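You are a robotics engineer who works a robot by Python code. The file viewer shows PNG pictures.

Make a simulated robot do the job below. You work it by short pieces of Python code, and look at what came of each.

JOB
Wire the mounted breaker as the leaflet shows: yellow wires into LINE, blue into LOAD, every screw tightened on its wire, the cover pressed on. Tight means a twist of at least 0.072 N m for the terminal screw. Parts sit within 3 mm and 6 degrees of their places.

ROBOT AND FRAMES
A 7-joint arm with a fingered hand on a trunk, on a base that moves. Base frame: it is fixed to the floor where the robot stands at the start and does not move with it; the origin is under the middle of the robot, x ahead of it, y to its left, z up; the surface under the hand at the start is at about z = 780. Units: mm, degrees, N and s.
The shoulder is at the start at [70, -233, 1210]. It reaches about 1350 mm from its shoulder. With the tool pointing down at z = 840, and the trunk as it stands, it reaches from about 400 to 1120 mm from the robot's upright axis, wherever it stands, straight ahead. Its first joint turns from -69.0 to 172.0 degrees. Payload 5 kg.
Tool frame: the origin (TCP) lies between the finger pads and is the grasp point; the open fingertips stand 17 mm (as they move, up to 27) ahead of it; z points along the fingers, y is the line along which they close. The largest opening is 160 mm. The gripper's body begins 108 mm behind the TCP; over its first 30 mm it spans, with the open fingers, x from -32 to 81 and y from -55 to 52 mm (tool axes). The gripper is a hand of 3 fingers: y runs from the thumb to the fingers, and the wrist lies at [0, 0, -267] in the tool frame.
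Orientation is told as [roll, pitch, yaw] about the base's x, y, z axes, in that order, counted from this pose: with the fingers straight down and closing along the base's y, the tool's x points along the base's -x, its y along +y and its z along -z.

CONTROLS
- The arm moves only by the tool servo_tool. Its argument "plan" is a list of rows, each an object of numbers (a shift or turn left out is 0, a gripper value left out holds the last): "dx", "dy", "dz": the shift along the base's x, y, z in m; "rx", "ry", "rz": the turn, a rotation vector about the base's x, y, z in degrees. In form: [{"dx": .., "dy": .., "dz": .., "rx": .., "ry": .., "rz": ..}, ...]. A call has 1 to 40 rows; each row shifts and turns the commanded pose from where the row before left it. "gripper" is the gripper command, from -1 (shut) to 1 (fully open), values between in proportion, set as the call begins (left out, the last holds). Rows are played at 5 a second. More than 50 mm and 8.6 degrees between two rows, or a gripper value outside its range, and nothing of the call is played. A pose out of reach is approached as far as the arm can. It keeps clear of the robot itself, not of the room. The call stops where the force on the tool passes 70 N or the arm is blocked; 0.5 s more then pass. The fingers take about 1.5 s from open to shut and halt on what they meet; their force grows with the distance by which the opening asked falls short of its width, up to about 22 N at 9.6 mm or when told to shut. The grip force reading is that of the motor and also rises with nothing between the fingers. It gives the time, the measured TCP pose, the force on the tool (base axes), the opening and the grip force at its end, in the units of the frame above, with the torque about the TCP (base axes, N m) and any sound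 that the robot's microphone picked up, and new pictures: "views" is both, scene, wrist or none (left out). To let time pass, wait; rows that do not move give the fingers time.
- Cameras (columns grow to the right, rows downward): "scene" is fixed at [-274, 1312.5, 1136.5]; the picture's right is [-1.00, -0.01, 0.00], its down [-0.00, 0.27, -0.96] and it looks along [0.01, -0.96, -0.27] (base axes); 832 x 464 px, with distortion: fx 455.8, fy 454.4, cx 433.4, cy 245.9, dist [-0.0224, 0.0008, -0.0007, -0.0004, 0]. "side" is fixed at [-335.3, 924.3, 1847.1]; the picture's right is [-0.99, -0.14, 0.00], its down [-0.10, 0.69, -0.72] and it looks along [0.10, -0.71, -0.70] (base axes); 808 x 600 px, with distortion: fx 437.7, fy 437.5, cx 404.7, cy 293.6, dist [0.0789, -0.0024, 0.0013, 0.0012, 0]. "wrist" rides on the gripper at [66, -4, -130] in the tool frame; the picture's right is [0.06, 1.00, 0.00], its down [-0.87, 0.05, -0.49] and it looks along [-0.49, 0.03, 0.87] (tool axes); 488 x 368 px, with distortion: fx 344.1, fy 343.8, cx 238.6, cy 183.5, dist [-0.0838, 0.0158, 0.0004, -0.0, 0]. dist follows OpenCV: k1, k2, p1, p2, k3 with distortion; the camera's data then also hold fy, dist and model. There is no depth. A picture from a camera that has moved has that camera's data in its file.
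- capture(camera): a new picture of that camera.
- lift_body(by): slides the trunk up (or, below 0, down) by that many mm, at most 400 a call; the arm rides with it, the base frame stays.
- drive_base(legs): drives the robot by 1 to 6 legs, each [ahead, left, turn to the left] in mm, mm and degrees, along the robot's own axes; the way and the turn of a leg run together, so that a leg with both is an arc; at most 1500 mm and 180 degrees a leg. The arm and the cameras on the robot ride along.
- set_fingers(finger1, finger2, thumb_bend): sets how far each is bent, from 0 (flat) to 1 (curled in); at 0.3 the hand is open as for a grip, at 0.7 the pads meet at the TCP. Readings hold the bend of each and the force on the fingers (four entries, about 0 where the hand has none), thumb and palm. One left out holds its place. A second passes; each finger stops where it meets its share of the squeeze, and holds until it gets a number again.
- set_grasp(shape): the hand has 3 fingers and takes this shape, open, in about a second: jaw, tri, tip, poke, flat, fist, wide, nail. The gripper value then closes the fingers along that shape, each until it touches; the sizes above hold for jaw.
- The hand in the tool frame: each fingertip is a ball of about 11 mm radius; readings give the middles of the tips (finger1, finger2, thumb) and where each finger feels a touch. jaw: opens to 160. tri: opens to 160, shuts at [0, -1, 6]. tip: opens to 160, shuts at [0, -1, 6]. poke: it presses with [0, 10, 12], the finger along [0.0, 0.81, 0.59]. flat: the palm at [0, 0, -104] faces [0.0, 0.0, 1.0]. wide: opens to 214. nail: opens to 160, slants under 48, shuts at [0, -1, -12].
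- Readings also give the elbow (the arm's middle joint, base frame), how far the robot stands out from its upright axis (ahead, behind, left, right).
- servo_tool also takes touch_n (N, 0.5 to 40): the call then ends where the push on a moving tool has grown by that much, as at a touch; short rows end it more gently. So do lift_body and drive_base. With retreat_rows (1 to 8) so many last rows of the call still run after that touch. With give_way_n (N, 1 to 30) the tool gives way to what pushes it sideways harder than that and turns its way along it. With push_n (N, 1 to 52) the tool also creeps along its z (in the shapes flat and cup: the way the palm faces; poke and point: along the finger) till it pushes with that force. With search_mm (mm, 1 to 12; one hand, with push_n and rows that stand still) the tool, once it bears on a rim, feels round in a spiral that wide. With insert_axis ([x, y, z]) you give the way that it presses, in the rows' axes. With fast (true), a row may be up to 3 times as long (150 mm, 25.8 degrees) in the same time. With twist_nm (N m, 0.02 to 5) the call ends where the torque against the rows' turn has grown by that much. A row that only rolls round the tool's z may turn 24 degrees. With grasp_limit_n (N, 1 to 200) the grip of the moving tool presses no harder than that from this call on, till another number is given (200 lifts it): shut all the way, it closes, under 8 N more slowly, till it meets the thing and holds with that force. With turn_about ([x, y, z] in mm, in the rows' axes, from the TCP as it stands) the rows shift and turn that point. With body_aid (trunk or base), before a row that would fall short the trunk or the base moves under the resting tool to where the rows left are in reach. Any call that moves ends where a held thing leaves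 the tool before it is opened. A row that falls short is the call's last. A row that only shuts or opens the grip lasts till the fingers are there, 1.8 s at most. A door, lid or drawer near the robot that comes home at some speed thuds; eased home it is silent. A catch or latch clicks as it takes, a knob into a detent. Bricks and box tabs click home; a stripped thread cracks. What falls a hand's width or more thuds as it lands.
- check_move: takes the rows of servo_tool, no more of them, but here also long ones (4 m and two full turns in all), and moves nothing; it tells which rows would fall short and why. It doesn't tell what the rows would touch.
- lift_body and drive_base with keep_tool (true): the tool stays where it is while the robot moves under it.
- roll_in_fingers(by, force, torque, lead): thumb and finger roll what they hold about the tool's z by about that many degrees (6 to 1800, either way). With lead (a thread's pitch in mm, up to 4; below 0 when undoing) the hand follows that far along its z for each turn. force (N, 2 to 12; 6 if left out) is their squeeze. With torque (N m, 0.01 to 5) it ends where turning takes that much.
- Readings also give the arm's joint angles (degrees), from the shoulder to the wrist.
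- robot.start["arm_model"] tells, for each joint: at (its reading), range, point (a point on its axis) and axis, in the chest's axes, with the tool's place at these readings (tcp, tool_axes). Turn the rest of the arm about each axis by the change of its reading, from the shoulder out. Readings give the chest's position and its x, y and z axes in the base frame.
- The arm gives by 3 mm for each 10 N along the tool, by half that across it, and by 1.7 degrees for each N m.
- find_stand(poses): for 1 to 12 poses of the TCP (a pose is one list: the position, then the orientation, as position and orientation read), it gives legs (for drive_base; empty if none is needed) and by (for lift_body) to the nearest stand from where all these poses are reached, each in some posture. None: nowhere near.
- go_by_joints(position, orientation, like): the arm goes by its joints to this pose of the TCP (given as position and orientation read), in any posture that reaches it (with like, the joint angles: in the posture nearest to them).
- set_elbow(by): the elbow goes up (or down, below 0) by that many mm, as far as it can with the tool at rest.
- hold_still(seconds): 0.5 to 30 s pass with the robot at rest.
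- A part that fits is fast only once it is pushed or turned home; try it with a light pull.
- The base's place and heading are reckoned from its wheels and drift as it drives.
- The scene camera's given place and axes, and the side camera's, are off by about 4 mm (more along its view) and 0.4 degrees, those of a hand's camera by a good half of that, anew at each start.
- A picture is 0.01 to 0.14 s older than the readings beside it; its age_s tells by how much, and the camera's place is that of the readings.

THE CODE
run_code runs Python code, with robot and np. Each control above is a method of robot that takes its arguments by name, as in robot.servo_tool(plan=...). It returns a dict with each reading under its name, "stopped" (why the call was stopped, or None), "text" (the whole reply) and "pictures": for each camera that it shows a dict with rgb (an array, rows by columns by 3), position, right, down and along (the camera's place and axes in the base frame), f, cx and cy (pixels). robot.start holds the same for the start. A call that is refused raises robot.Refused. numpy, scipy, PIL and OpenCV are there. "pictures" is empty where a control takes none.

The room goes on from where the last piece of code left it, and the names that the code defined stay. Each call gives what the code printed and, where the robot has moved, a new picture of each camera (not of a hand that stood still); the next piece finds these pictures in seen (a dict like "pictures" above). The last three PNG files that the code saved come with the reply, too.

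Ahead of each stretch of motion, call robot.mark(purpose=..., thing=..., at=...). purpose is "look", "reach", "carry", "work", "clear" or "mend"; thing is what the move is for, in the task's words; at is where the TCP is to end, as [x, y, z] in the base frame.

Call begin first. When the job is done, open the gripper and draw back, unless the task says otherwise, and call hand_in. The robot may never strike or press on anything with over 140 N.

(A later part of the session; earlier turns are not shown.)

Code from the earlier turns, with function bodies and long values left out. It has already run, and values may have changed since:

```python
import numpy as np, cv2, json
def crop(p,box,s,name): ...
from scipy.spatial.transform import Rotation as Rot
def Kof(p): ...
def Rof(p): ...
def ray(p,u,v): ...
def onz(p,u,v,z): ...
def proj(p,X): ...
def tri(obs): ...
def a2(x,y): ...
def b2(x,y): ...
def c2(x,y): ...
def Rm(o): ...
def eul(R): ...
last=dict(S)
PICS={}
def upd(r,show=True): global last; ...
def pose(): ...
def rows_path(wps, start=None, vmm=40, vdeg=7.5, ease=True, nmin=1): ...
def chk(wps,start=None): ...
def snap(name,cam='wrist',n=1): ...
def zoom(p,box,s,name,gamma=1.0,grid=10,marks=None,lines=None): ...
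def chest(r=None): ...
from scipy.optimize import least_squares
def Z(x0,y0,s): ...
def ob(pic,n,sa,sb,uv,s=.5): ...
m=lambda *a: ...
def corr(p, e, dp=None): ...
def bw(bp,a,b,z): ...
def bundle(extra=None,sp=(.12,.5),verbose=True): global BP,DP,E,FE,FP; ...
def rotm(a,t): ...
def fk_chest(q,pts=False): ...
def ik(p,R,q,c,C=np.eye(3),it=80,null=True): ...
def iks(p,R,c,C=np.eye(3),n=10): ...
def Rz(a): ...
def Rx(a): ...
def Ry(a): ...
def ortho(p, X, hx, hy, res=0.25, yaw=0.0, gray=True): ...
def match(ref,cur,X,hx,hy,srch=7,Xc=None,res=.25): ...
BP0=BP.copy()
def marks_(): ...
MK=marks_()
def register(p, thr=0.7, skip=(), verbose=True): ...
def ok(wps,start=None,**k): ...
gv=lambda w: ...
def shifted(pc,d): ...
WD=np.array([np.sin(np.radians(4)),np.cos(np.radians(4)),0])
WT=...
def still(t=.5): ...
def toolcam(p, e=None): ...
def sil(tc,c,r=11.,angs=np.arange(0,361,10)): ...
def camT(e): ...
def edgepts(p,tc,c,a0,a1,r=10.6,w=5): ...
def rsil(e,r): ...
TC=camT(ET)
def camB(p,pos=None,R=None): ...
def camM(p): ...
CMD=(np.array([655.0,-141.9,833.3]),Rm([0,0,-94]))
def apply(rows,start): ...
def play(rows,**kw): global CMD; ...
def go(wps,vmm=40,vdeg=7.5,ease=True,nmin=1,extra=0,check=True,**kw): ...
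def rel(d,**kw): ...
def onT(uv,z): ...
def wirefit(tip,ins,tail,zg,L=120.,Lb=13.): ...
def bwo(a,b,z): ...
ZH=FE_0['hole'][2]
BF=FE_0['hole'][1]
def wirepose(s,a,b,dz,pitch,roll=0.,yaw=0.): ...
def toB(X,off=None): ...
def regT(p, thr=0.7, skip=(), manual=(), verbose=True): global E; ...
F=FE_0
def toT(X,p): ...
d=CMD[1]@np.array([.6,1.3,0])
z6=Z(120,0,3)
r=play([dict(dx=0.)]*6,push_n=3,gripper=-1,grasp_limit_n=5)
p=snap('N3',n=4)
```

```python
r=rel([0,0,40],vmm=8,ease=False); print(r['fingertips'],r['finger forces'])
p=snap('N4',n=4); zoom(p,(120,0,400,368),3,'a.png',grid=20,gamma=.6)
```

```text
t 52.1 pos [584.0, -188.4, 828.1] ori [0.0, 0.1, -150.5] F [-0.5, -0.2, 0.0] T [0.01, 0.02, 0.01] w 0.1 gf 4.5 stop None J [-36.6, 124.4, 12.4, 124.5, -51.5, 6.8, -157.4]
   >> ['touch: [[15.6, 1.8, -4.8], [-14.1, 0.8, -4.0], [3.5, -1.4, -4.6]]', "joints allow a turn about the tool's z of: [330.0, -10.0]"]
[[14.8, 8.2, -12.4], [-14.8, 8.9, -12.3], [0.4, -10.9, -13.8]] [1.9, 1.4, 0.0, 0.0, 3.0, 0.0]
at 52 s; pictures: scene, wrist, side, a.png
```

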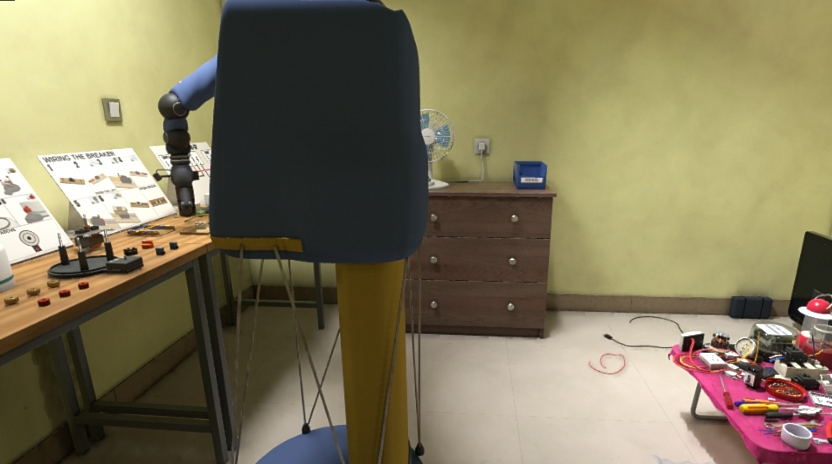

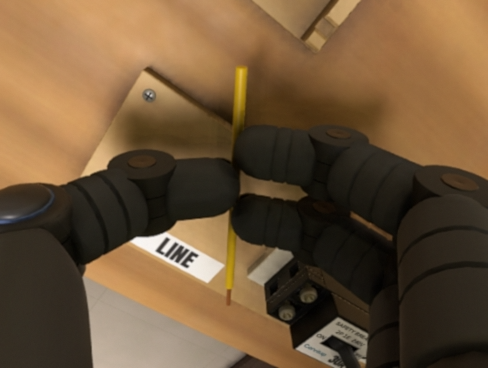

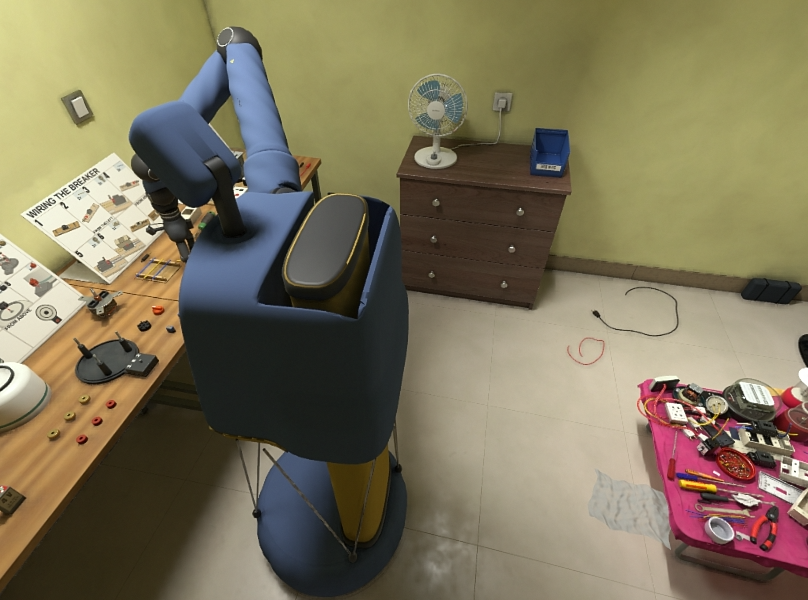

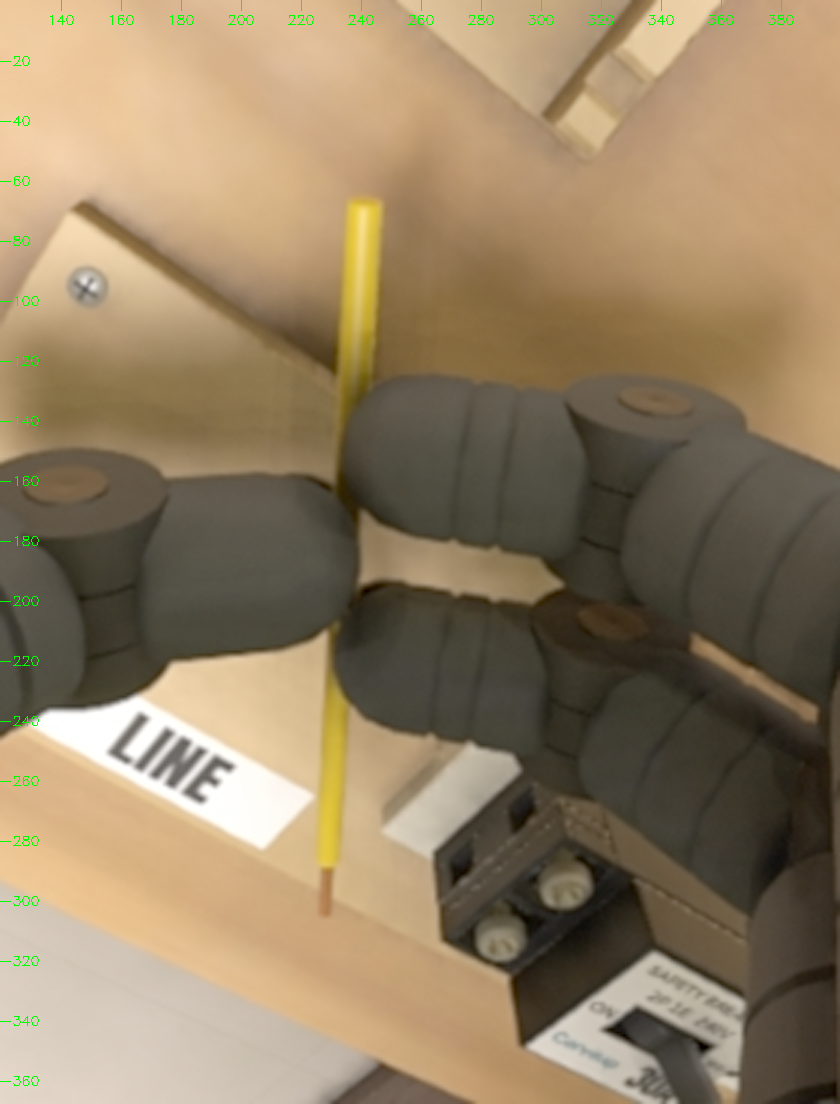

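```python
def wirefit(tip,ins,tail,zg,sg=-1,L=120.,Lb=13.,sz=.3):
    # sg=-1: bare end on the tool's -x side; far ends are picked at their outline (top rim)
    def f(x):
        d=np.array([sg,x[3],x[4]]); d/=np.linalg.norm(d); T=x[:3]
        if sg<0: a,b,c=T+[0,0,-1.1],T-Lb*d+[0,0,-2],T-L*d+[0,0,1.]
        else: a,b,c=T,T-Lb*d,T-L*d+[0,0,-2]
        return np.r_[(proj(TC,a)-tip)/.5,(proj(TC,b)-ins)/.5,(proj(TC,c)-tail)/.5,((T-d*T[0]/d[0])[2]-zg)/sz]
    s=least_squares(f,[sg*60,0,zg,0,0]); d=np.array([sg,s.x[3],s.x[4]]); d/=np.linalg.norm(d)
    print('tip',s.x[:3],'dir deg',np.degrees(s.x[3:]),'res',s.fun); return s.x[:3],d
print('lying on the board (level, z about -2.8):'); wirefit(z6(363,904),z6(361,856),z6(339,197),-2.8)
WTIP,WDIR=wirefit(z6(325,916),z6(327,867),z6(365,199),-4.3)
OFF=np.array([1.0,4.,-2.2])
def wirepose(s,a,b,dz,pitch,roll=0.,yaw=0.,fb=None):
    sg=np.sign(WDIR[0]); Rc=Rot.from_rotvec(np.cross(WDIR,[sg,0,0])).as_matrix()
    R=Rz(BP0[2]+yaw)@Rx(s*pitch)@Ry(roll)@Rm([0,0,sg*s*90])@Rc
    return (fb or bwo)(a,s*b,ZH+dz)-R@WTIP,R
tgt=wirepose(1,-9,BF+9,3,7.5); print(tgt[0],eul(tgt[1]))
robot.mark(purpose='carry',thing='yellow wire',at=list(wirepose(1,-9,24,0,6.5)[0]))
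rows=[dict(rz=-float(a)) for a in [5,10]+[15]*14+[11]]
st=apply(rows,CMD)
rows+=rows_path([(tgt[0]+[14,3,9],Rz(16)@tgt[1]),tgt],st,vmm=14,vdeg=8,ease=False)
print(len(rows),robot.check_move(plan=rows)['text']) if False else None
r=play(rows); print(r['finger forces'])
r=still()
p=snap('I2',n=4); zoom(p,(0,0,488,368),3,'a.png',grid=20,gamma=.6)
```

```text
lying on the board (level, z about -2.8):
tip [-75.93   5.76  -1.92] dir deg [5.04 0.66] res [-0.07 -0.02  0.08  0.02 -0.01 -0.    0.  ]
tip [-76.3   -0.92  -4.65] dir deg [ 0.35 -0.26] res [-0.27 -0.04  0.29  0.04 -0.02 -0.    0.  ]
[ 528.98 -169.53  816.44] [ -0.05   7.76 -94.42]
t 57.8 pos [530.3, -169.6, 815.8] ori [0.0, 8.0, -94.3] F [0.5, -0.3, -0.4] T [0.02, 0.01, 0.0] w 0.1 gf 4.4 stop None J [-40.5, 103.4, 27.8, 128.7, -67.2, 4.5, 140.8]
   >> ['touch: [[16.8, 0.9, -4.7], [-12.3, 0.8, -4.5], [1.8, -1.8, -3.9]]', "joints allow a turn about the tool's z of: [30.0, -310.0]"]
[1.8, 1.7, 0.0, 0.1, 3.5, 0.1]
t 58.3 pos [529.9, -169.5, 815.7] ori [0.0, 8.0, -94.4] F [0.1, -0.3, -0.7] T [-0.01, 0.01, 0.01] w 0.1 gf 4.8 stop None J [-40.4, 103.4, 27.8, 128.8, -67.2, 4.5, 140.9]
at 58 s; pictures: scene, wrist, side, a.png
```

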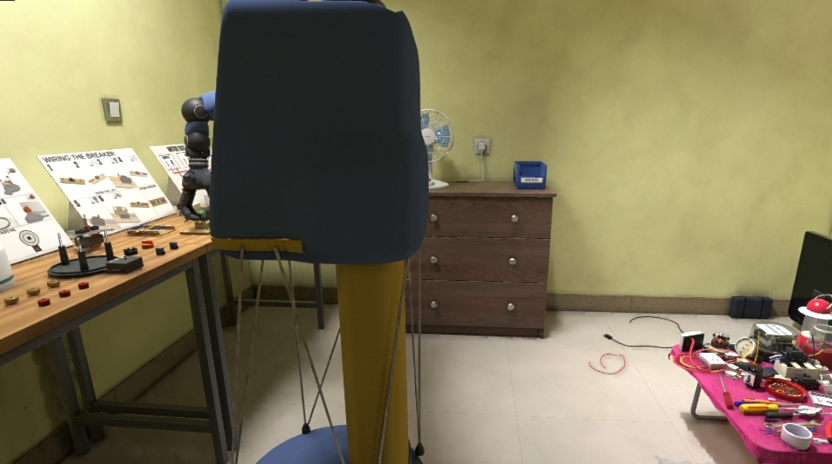

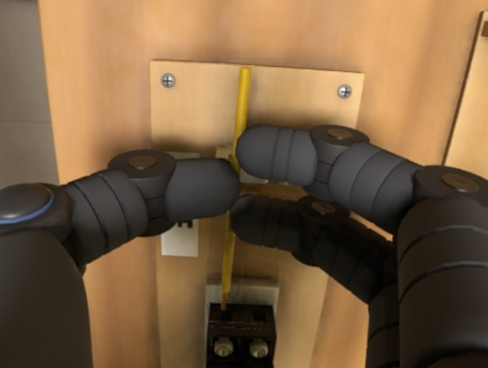

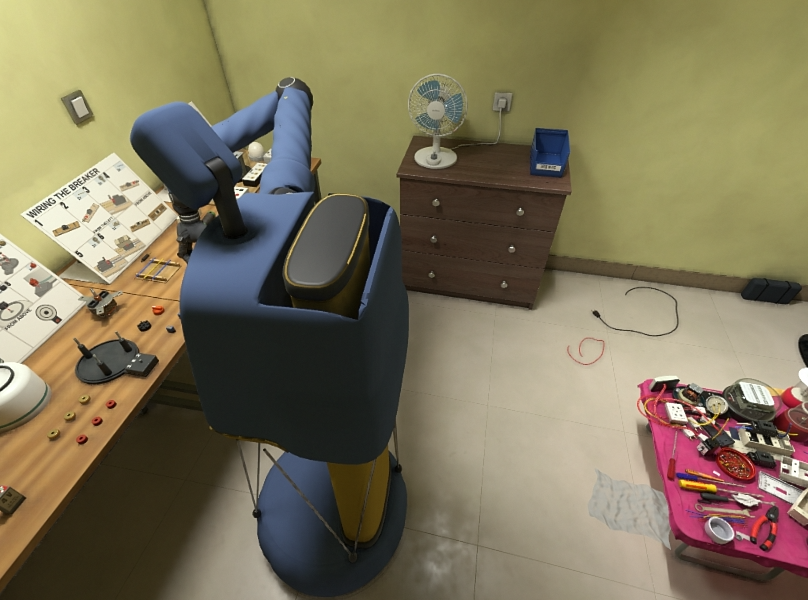

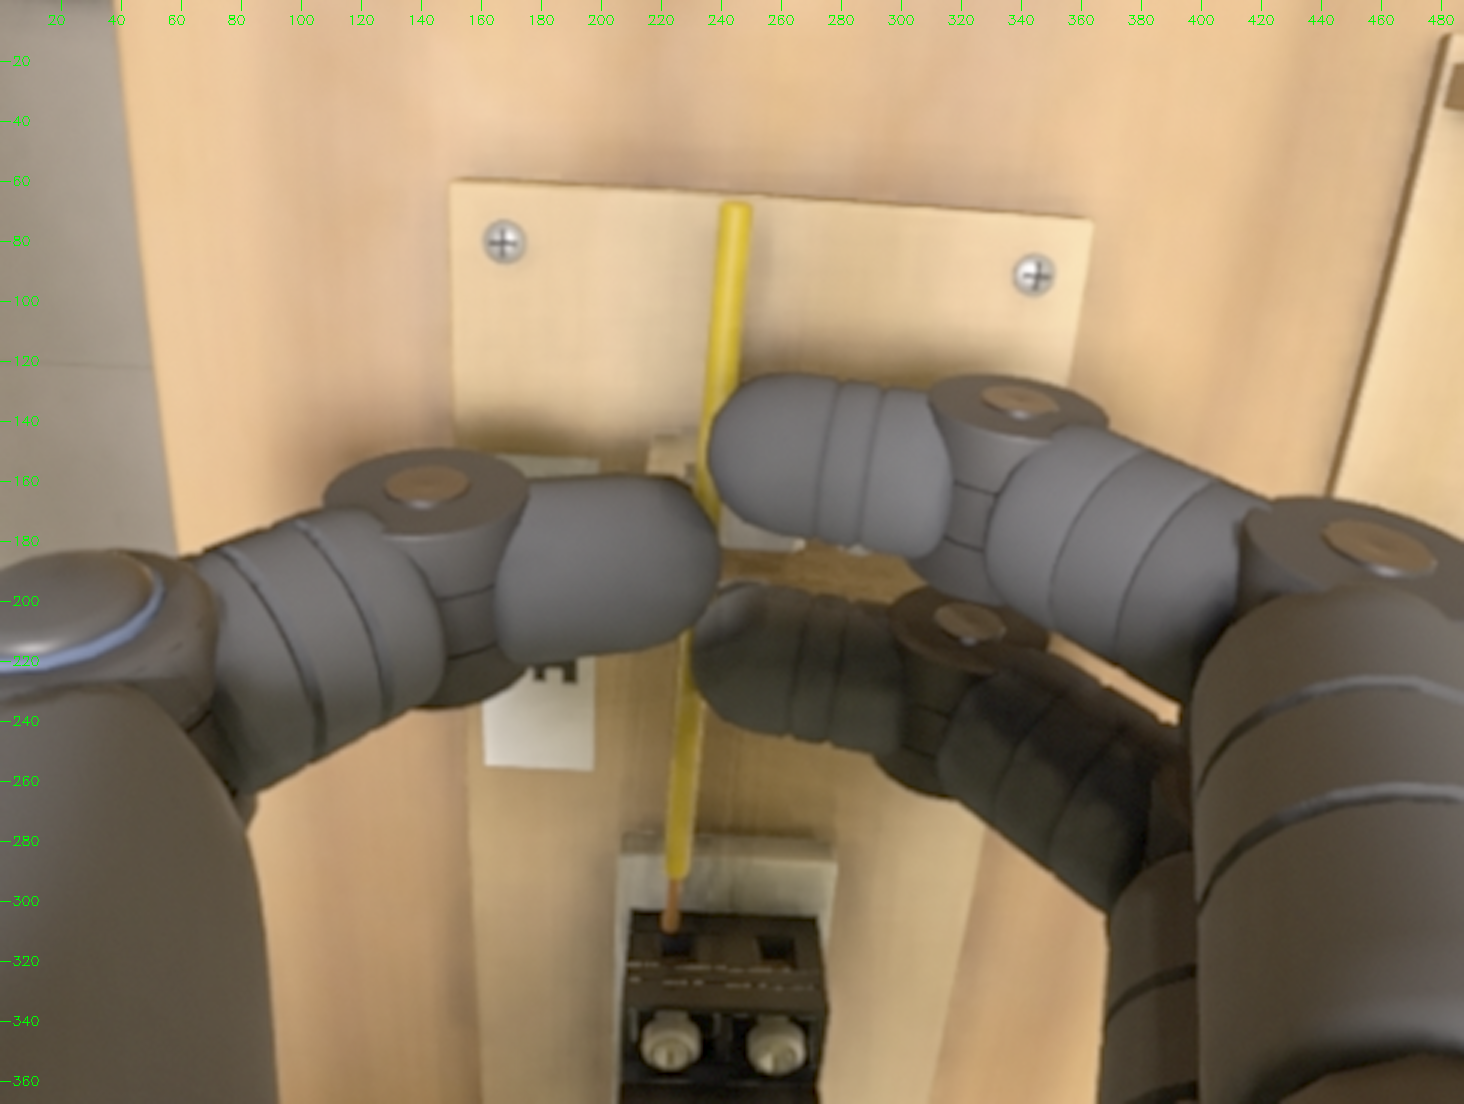

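```python
I2=PICS['I2']; print(last['fingertips'],last['text'].split('touch')[1][:80])
za_=zoom(I2,(195,268,290,368),11,'a.png',gamma=.5)
zb2=zoom(I2,(140,50,375,110),6,'b.png',gamma=1)
```

```text
[[15.8, 9.0, -11.2], [-15.6, 7.7, -11.3], [-0.1, -10.1, -14.9]] : [[16.2, 1.7, -3.6], [-12.2, 1.2, -4.7], [5.7, -1.7, -3.2]]
joint angles: [-40.
at 58 s; pictures: a.png, b.png
```

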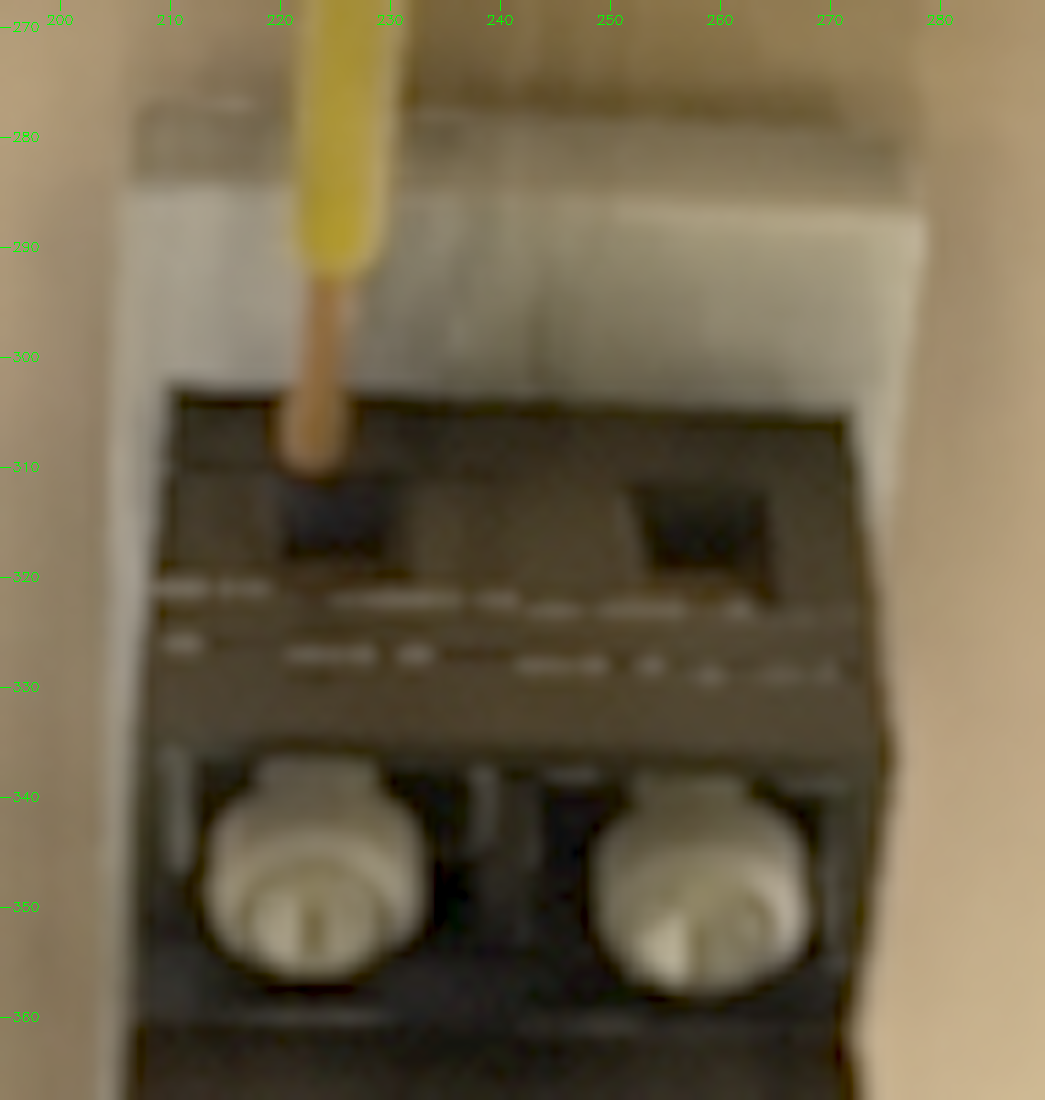

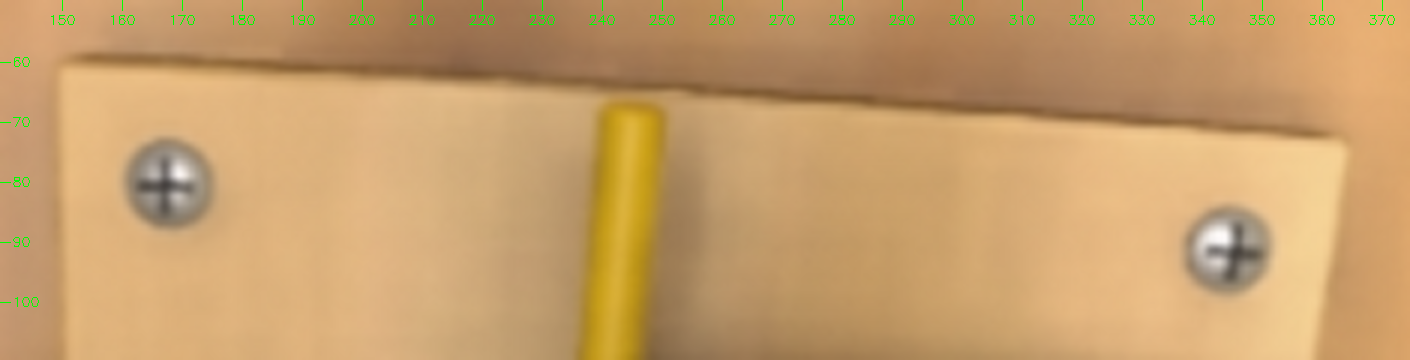

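```python
man=[((-F['bs'][0],F['bs'][1],F['bs'][2]),zb2(169,184)),((F['bs'][0],F['bs'][1],F['bs'][2]),zb2(1228,251)),
 ((-F['plateT'][0],F['plateT'][1],F['plateT'][2]),za_(122,190)),((F['plateT'][0],F['plateT'][1],F['plateT'][2]),za_(927,215)),
 ((-F['brkB'][0],BF,F['brkB'][2]),za_(168,388)),((F['brkB'][0],BF,F['brkB'][2]),za_(856,413)),
 ((-F['bc'][0],F['bc'][1],F['bc'][2]),zb2(58,66)),((F['bc'][0],F['bc'][1],F['bc'][2]),zb2(1350,142)),((F['shT'][0],BF,F['shT'][2]),za_(895,755))]
allsk=[m_[0] for m_ in MK]
fb,o=regT(I2,manual=man,skip=allsk)
cam=camB(I2)
def toBf(X,fb):
    O=fb(0,0,0); M=np.array([fb(1,0,0)-O,fb(0,1,0)-O,fb(0,0,1)-O]).T; return np.linalg.solve(M,np.array(X)-O)
def onface(cam,uv,fb,b):
    o_,d=ray(cam,*uv); A=toBf(o_,fb); B=toBf(o_+d,fb)-A; return A+B*(b-A[1])/B[1]
for n,a in dict(L_lo_l=(272,476),L_lo_r=(400,480),L_hi_r=(410,580),R_lo_l=(628,483),R_lo_r=(768,488),R_hi_r=(778,605),R_dark_hi=(705,570)).items(): print(n,onface(cam,za_(*a),fb,BF))
WTIP,WDIR=wirefit(za_(311,473),za_(333,281),zb2(633,102),-4.0)
Rt=Rm(I2['ori']); print('tip',toBf(I2['tcp']+Rt@WTIP,fb),'tail',toBf(I2['tcp']+Rt@(WTIP-120*WDIR),fb),'at grip',toBf(I2['tcp']+Rt@(WTIP-76*WDIR),fb))
for t in last['fingertips']: print(toBf(I2['tcp']+Rt@np.array(t),fb))
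```

```text
offset [ 0.52  3.35 -1.98 -0.03  0.02 -0.21] n 9 res [-0.1  0.5  0.   0.1  0.6 -0.2 -0.   0.5  0.4 -0.1 -0.2  0.1 -0.1 -1.  -0.  -0.  -0.1 -0.2]
L_lo_l [-12.21  36.62 806.78]
L_lo_r [ -5.8   36.62 806.69]
L_hi_r [ -5.24  36.62 813.58]
R_lo_l [  5.67  36.62 806.28]
R_lo_r [ 12.74  36.62 806.28]
R_hi_r [ 12.62  36.62 814.36]
R_dark_hi [  9.2   36.62 812.17]
tip [-76.65  -3.33  -8.04] dir deg [-1.49 -3.03] res [ 0.36 -0.24 -0.39  0.29  0.03 -0.04  0.03]
tip [-10.21  45.57 815.  ] tail [ -6.85 165.06 825.47] at grip [ -8.08 121.25 821.63]
[  2.32 136.65 831.05]
[  0.95 105.54 826.76]
[-16.82 120.43 832.49]
at 58 s; pictures: none, as the robot has not moved
```

```python
ZH=810.3
def cmdfor(p,tg):
    # command that moves the tool from its pose in picture p to tg
    return CMD[0]+(tg[0]-p['tcp']), tg[1]@Rm(p['ori']).T@CMD[1]
a_=cmdfor(I2,wirepose(1,-9,BF+2.5,0,6,fb=fb)); b_=cmdfor(I2,wirepose(1,-9,BF-16,-.3,6,fb=fb))
print(a_[0]-CMD[0],eul(a_[1]),b_[0]-CMD[0])
robot.mark(purpose='work',thing='yellow wire into LINE',at=list(b_[0]))
rows=rows_path([a_],CMD,vmm=3.5,ease=False)+rows_path([b_],a_,vmm=2.7,ease=False)
r=play(rows,touch_n=2); print(r['fingertips'],r['finger forces'])
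p=snap('I3',n=4); za_=zoom(p,(180,230,300,368),8,'a.png',gamma=.5); zb2=zoom(p,(130,20,400,110),5,'b.png')
```

```text
[-1.71 -6.33 -3.31] [  0.15   8.79 -92.59] [ -3.09 -24.78  -3.6 ]
t 60.9 pos [525.5, -191.5, 811.6] ori [0.0, 8.7, -92.9] F [-0.4, 0.5, 0.5] T [-0.05, -0.04, 0.0] w 0.1 gf 4.6 stop stopped in row 10: the force on the tool changed by as much as was asked; the commanded pose now lies on the row's line, as far along as the tool got J [-38.1, 100.1, 26.5, 127.1, -69.5, 4.9, 135.6]
   >> ['touch: [[18.5, 2.1, -3.4], [-11.3, 1.4, -4.8], [0.1, -0.8, -5.2]]', "joints allow a turn about the tool's z of: [30.0, -310.0]", "stopped in row 10: the force on the tool changed by as much as was asked; the commanded pose now lies on the row's line, as far along as the tool got"]
   (commanded pose taken from the reading; off by [ 0.4 -2.8  1.2] )
[[15.9, 7.7, -10.8], [-15.6, 7.7, -11.3], [0.3, -8.4, -13.4]] [3.5, 4.5, 0.1, 0.0, 4.3, 0.0]
at 61 s; pictures: scene, wrist, side, a.png, b.png
```

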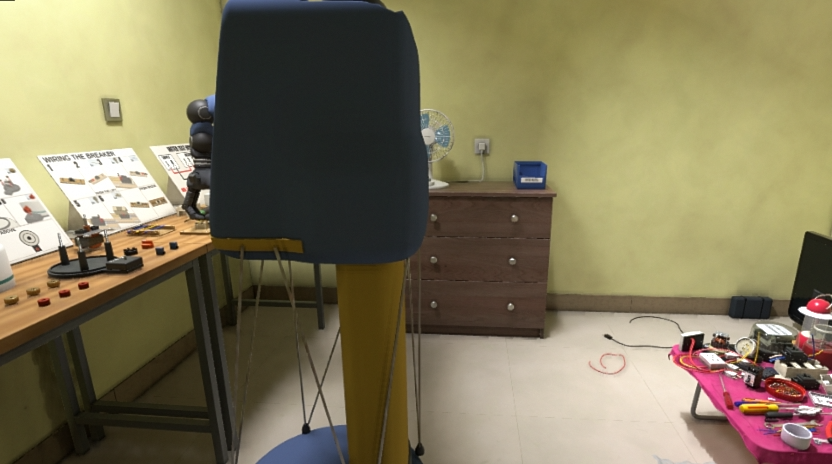

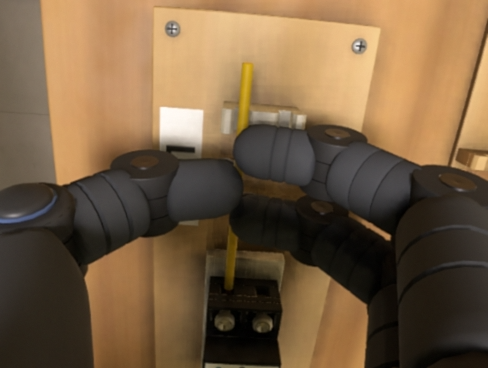

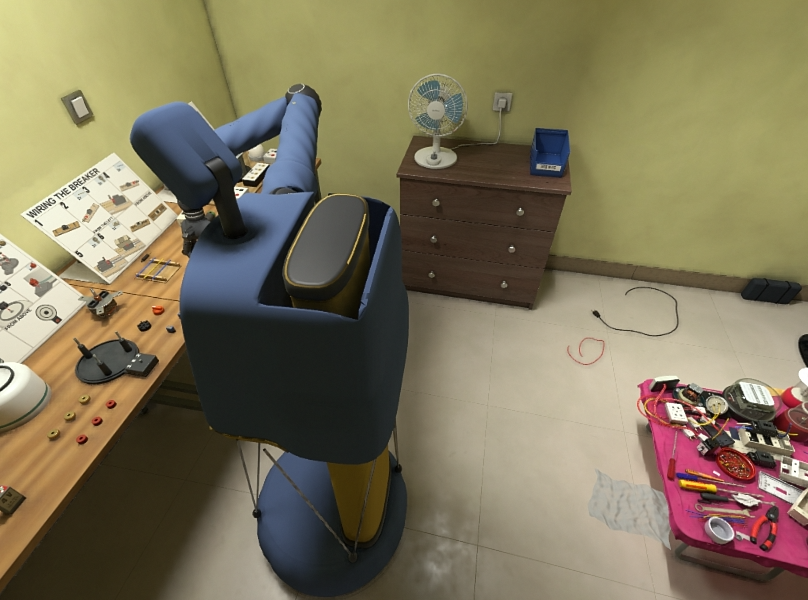

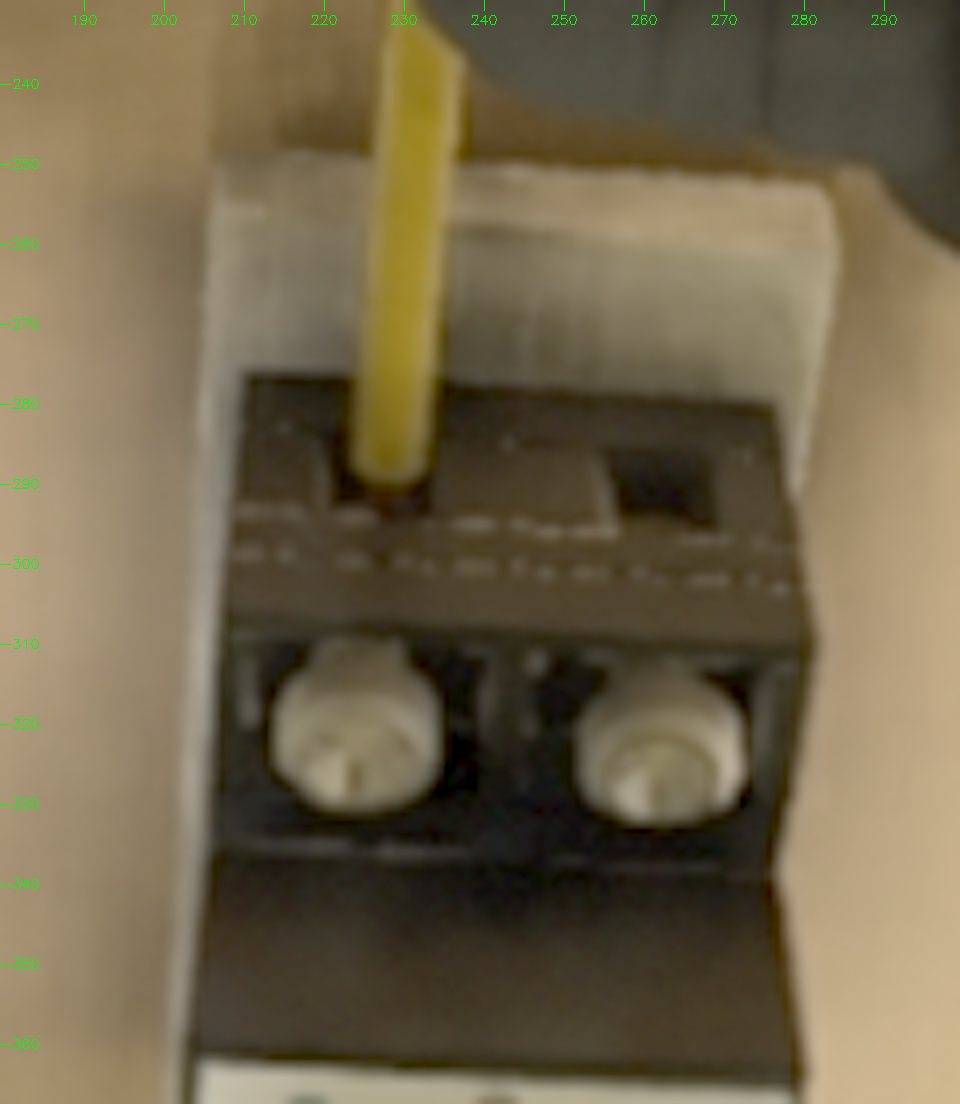

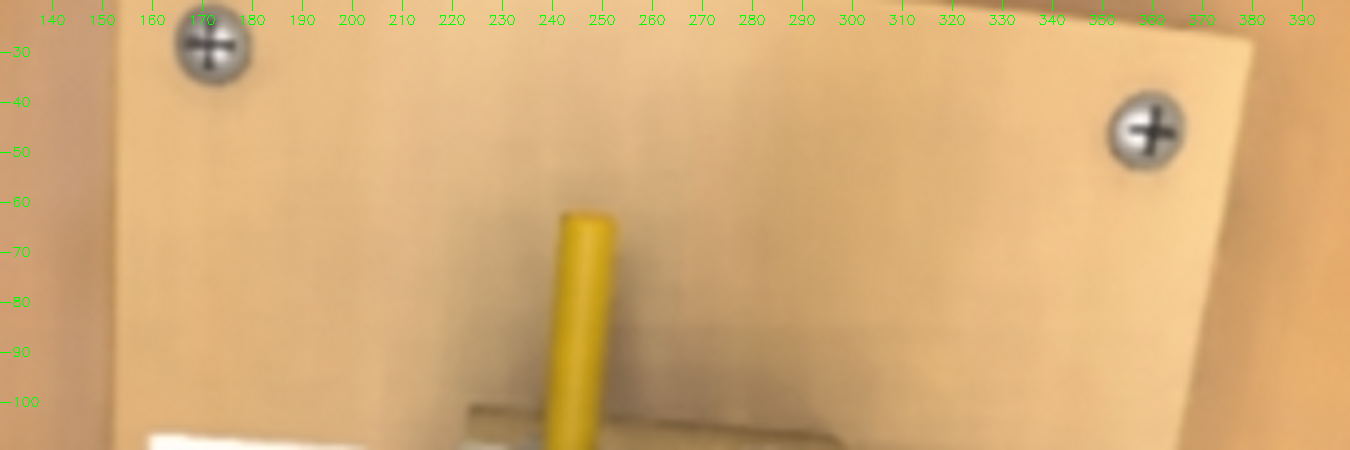

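```python
I3=PICS['I3']
man=[((-F['bs'][0],F['bs'][1],F['bs'][2]),zb2(213,45)),((F['bs'][0],F['bs'][1],F['bs'][2]),zb2(1146,130)),
 ((-F['plateT'][0],F['plateT'][1],F['plateT'][2]),za_(210,210)),((F['plateT'][0],F['plateT'][1],F['plateT'][2]),za_(840,250)),
 ((-F['brkB'][0],BF,F['brkB'][2]),za_(243,372)),((F['brkB'][0],BF,F['brkB'][2]),za_(776,406)),
 ((F['bc'][0],F['bc'][1],F['bc'][2]),zb2(1255,42)),((F['shT'][0],BF,F['shT'][2]),za_(818,650)),((-17,19.23,840.27),za_(201,1060)),((17,19.23,840.27),za_(800,1090))]
fb,o=regT(I3,manual=man,skip=allsk); cam=camB(I3); Rt=Rm(I3['ori'])
def wfit2(ins,tail,zg):
    def f(x):
        d=np.array([-1,x[3],x[4]]); d/=np.linalg.norm(d); T=x[:3]
        return np.r_[(proj(TC,T-13*d+[0,0,-2])-ins)/.5,(proj(TC,T-120*d+[0,0,1.])-tail)/.5,((T-d*T[0]/d[0])[2]-zg)/.3]
    s=least_squares(f,[-60,0,zg,0,0]); d=np.array([-1,s.x[3],s.x[4]]); d/=np.linalg.norm(d); print('tip',s.x[:3],np.degrees(s.x[3:])); return s.x[:3],d
WTIP,WDIR=wfit2(za_(388,486),zb2(589,212),-4.3)
for s_ in(0,13,75,97,120): print(s_,toBf(I3['tcp']+Rt@(WTIP-s_*WDIR),fb))
for t in last['fingertips']: print(toBf(I3['tcp']+Rt@np.array(t),fb))
zoom(I3,(205,85,320,150),10,'a.png',marks=[proj(cam,fb(a,b,z)) for a in(-9,9) for b,z in((126.8,808.25),(116.7,808.25))]+[proj(cam,fb(a,126.8,816.2)) for a in(-16.6,-5.3,5.3,16.6)])
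```

```text
offset [-0.65  2.95 -2.08 -0.09  0.07 -0.03] n 10 res [-0.2  0.2  0.3  0.5  0.8  0.1 -0.3 -0.1  0.3  0.3 -0.1  0.1  0.2 -1.  -0.6 -0.7 -0.6 -0.   0.4 -0.1]
tip [-74.95  -1.6   -7.49] [-0.99 -2.44]
0 [ -8.04  25.6  809.78]
13 [ -8.09  38.52 811.22]
75 [ -8.32 100.14 818.08]
97 [ -8.4  122.01 820.52]
120 [ -8.49 144.86 823.06]
[ -0.63 115.05 826.95]
[  0.03  83.85 822.63]
[-16.4   98.9  827.12]
at 61 s; pictures: a.png
```

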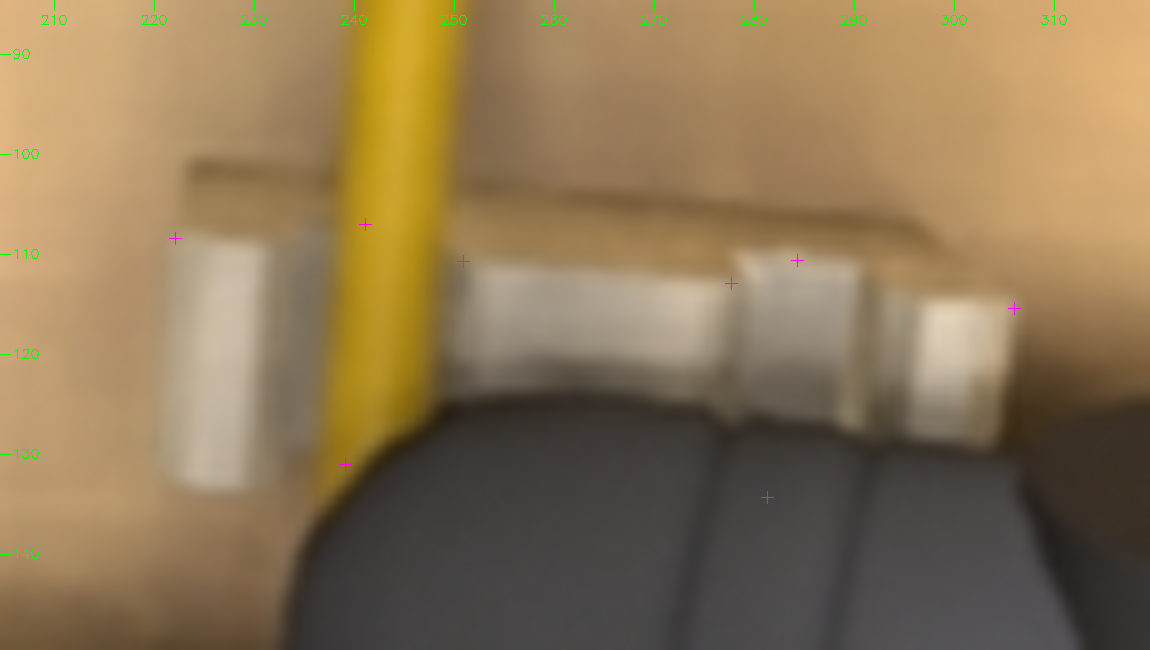

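```python
robot.mark(purpose='clear',thing='yellow wire',at=list(CMD[0]+[0,0,35]))
r=play([dict(dx=0.)]*2+[dict(dz=.004),dict(dz=.012),dict(dz=.012),dict(dz=.007)],gripper=gv(8)); print(r['fingertips'],r['finger forces'])
p=snap('I4',n=4); zoom(p,(100,0,400,368),3,'a.png',grid=20,gamma=.6)
```

```text
t 63.1 pos [527.1, -192.3, 847.4] ori [0.0, 8.7, -92.9] F [0.6, -0.6, -0.7] T [-0.04, 0.0, 0.04] w 6.9 gf 0.0 stop None J [-33.8, 99.4, 27.5, 127.8, -73.7, 7.8, 136.2]
   >> ["joints allow a turn about the tool's z of: [30.0, -310.0]"]
[[16.1, 15.4, -11.3], [-14.7, 13.3, -12.3], [0.2, -16.1, -12.4]] [0.0, 0.1, 0.1, 0.0, 0.0, 0.1]
at 63 s; pictures: scene, wrist, side, a.png
```

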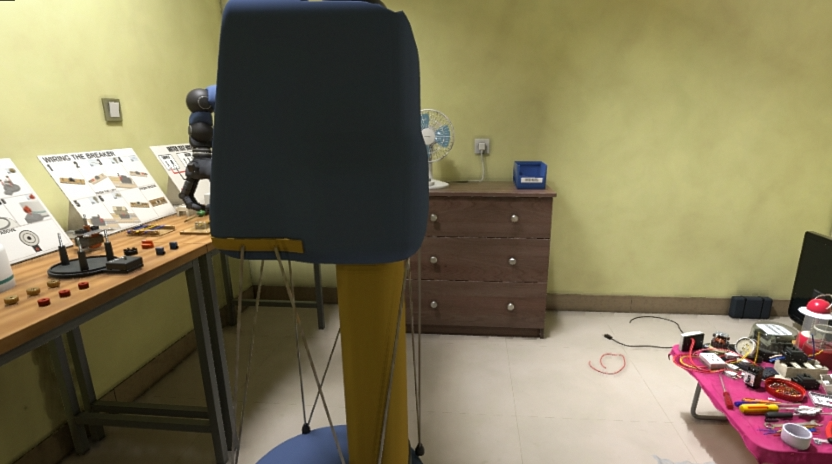

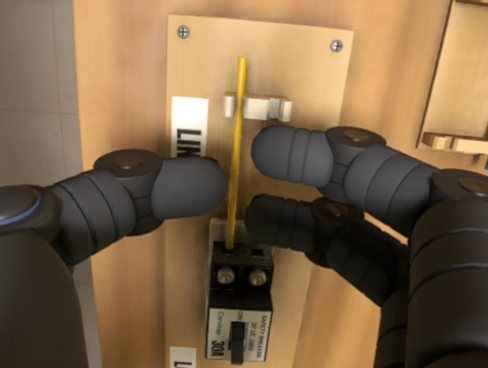

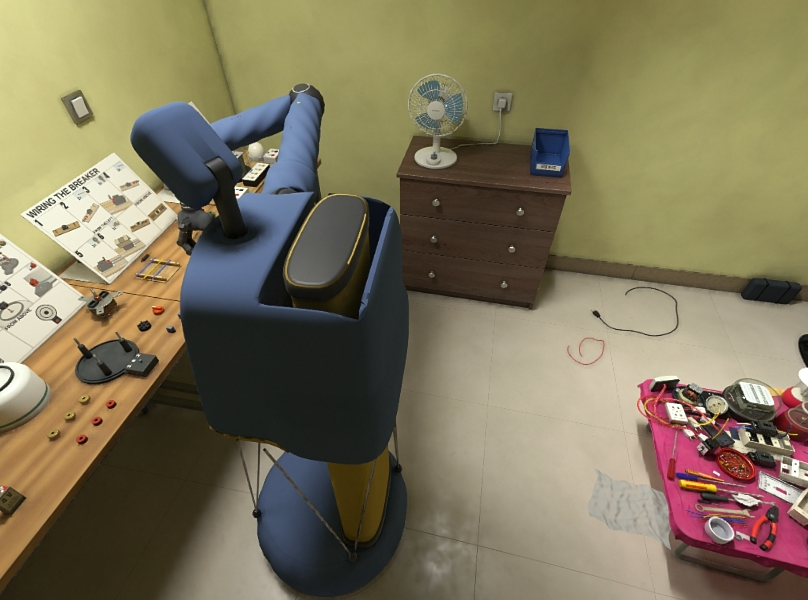

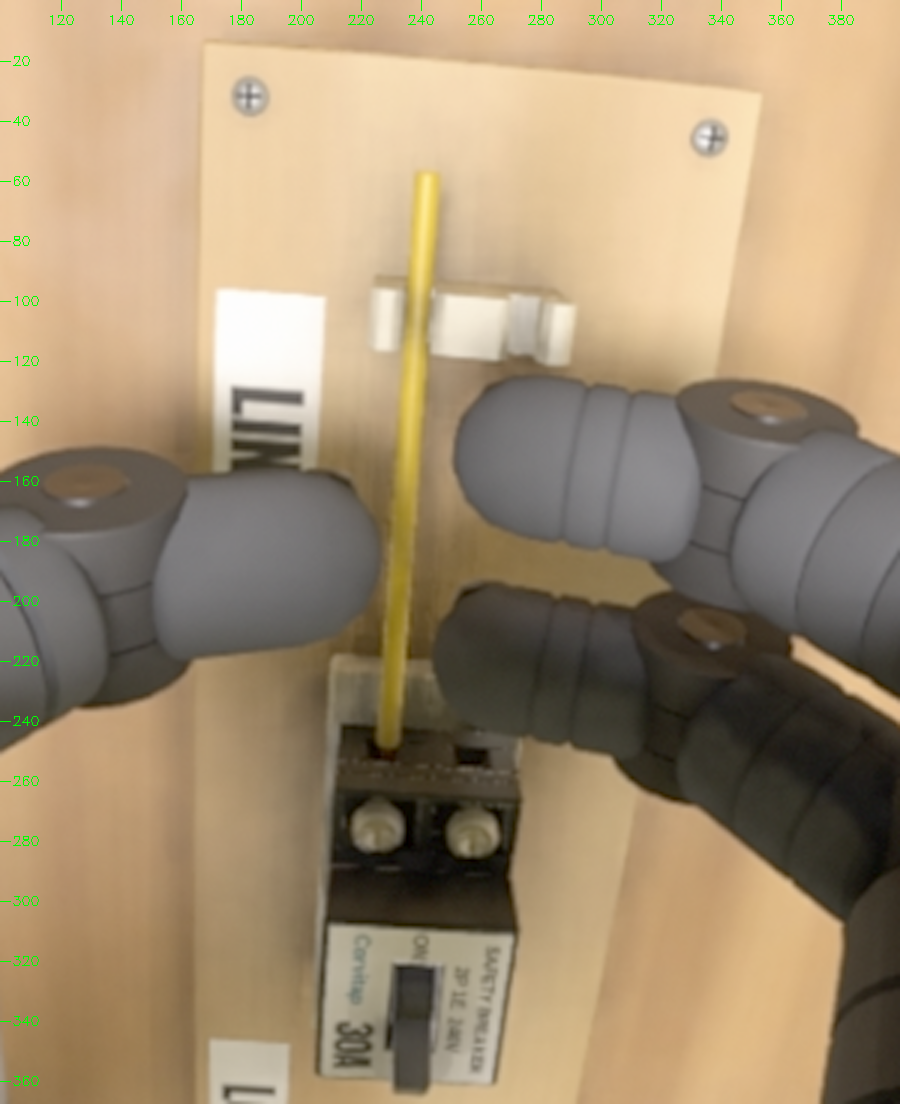

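```python
I4=PICS['I4']; z7=Z(100,0,3)
fb,o=regT(I4,manual=[((-F['bs'][0],F['bs'][1],F['bs'][2]),z7(250,96)),((F['bs'][0],F['bs'][1],F['bs'][2]),z7(710,138))],skip=('bs11','bs-11','plLOAD','gLOAD','LOAD','plLINE'))
cam=camB(I4); zz=fb(0,100,810.3)[2]
print('tail',toBf(onz(cam,*z7(427,171),zz-1),fb),'ins',toBf(onz(cam,*z7(388,748),zz+2),fb))
WT={k:v+[0.3,0.3,-2.2] for k,v in WT.items()}
g=WT['y1']-55.5*WD
robot.mark(purpose='reach',thing='second yellow wire',at=[g[0],g[1],792])
r=go([([600,-175,865],Rm([0,0,-20])),([690,-150,850],Rm([0,0,60])),([g[0],g[1],818],Rm([0,0,86]))],vdeg=8.4,gripper=gv(4))
r=still(); print(r['fingertips'])
p=snap('Y1',n=4); zoom(p,(0,0,488,368),3,'a.png',grid=20,gamma=.6)
```

```text
labA 0.86 [ 0.69  2.   -2.2 ] [218.02 334.99]
   labB 0.88 [ 0.77  2.21 -2.2 ] [257.15 336.8 ]
   LINE 0.75 [ 0.46  3.01 -2.2 ] [188.42 149.35]
   gLINE 0.94 [ 0.37  3.14 -2.2 ] [256.2  108.32]
offset [ 0.65  3.04 -1.34 -0.1   0.01  0.02] n 6 res [-0.2 -0.3 -0.1 -0.   0.1  0.3  0.6  0.4 -0.3 -0.1  0.  -0.3]
tail [ -9.15 145.56 809.38] ins [ -7.91  38.77 812.2 ]
t 68.1 pos [712.6, -144.5, 819.8] ori [0.4, 0.1, 86.3] F [-0.3, 0.5, 0.4] T [-0.05, 0.01, -0.02] w 5.6 gf 0.1 stop None J [-50.5, 133.7, 25.3, 110.5, -50.6, 13.6, -32.4]
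   >> ["joints allow a turn about the tool's z of: [210.0, -140.0]"]
t 68.6 pos [712.9, -144.2, 819.7] ori [0.3, 0.1, 86.1] F [-0.3, 0.3, -0.7] T [-0.02, -0.02, 0.0] w 5.6 gf 0.0 stop None J [-50.5, 133.6, 25.4, 110.5, -50.5, 13.5, -32.3]
[[14.4, 12.7, -12.0], [-14.8, 13.0, -12.4], [0.0, -13.9, -13.7]]
at 69 s; pictures: scene, wrist, side, a.png
```

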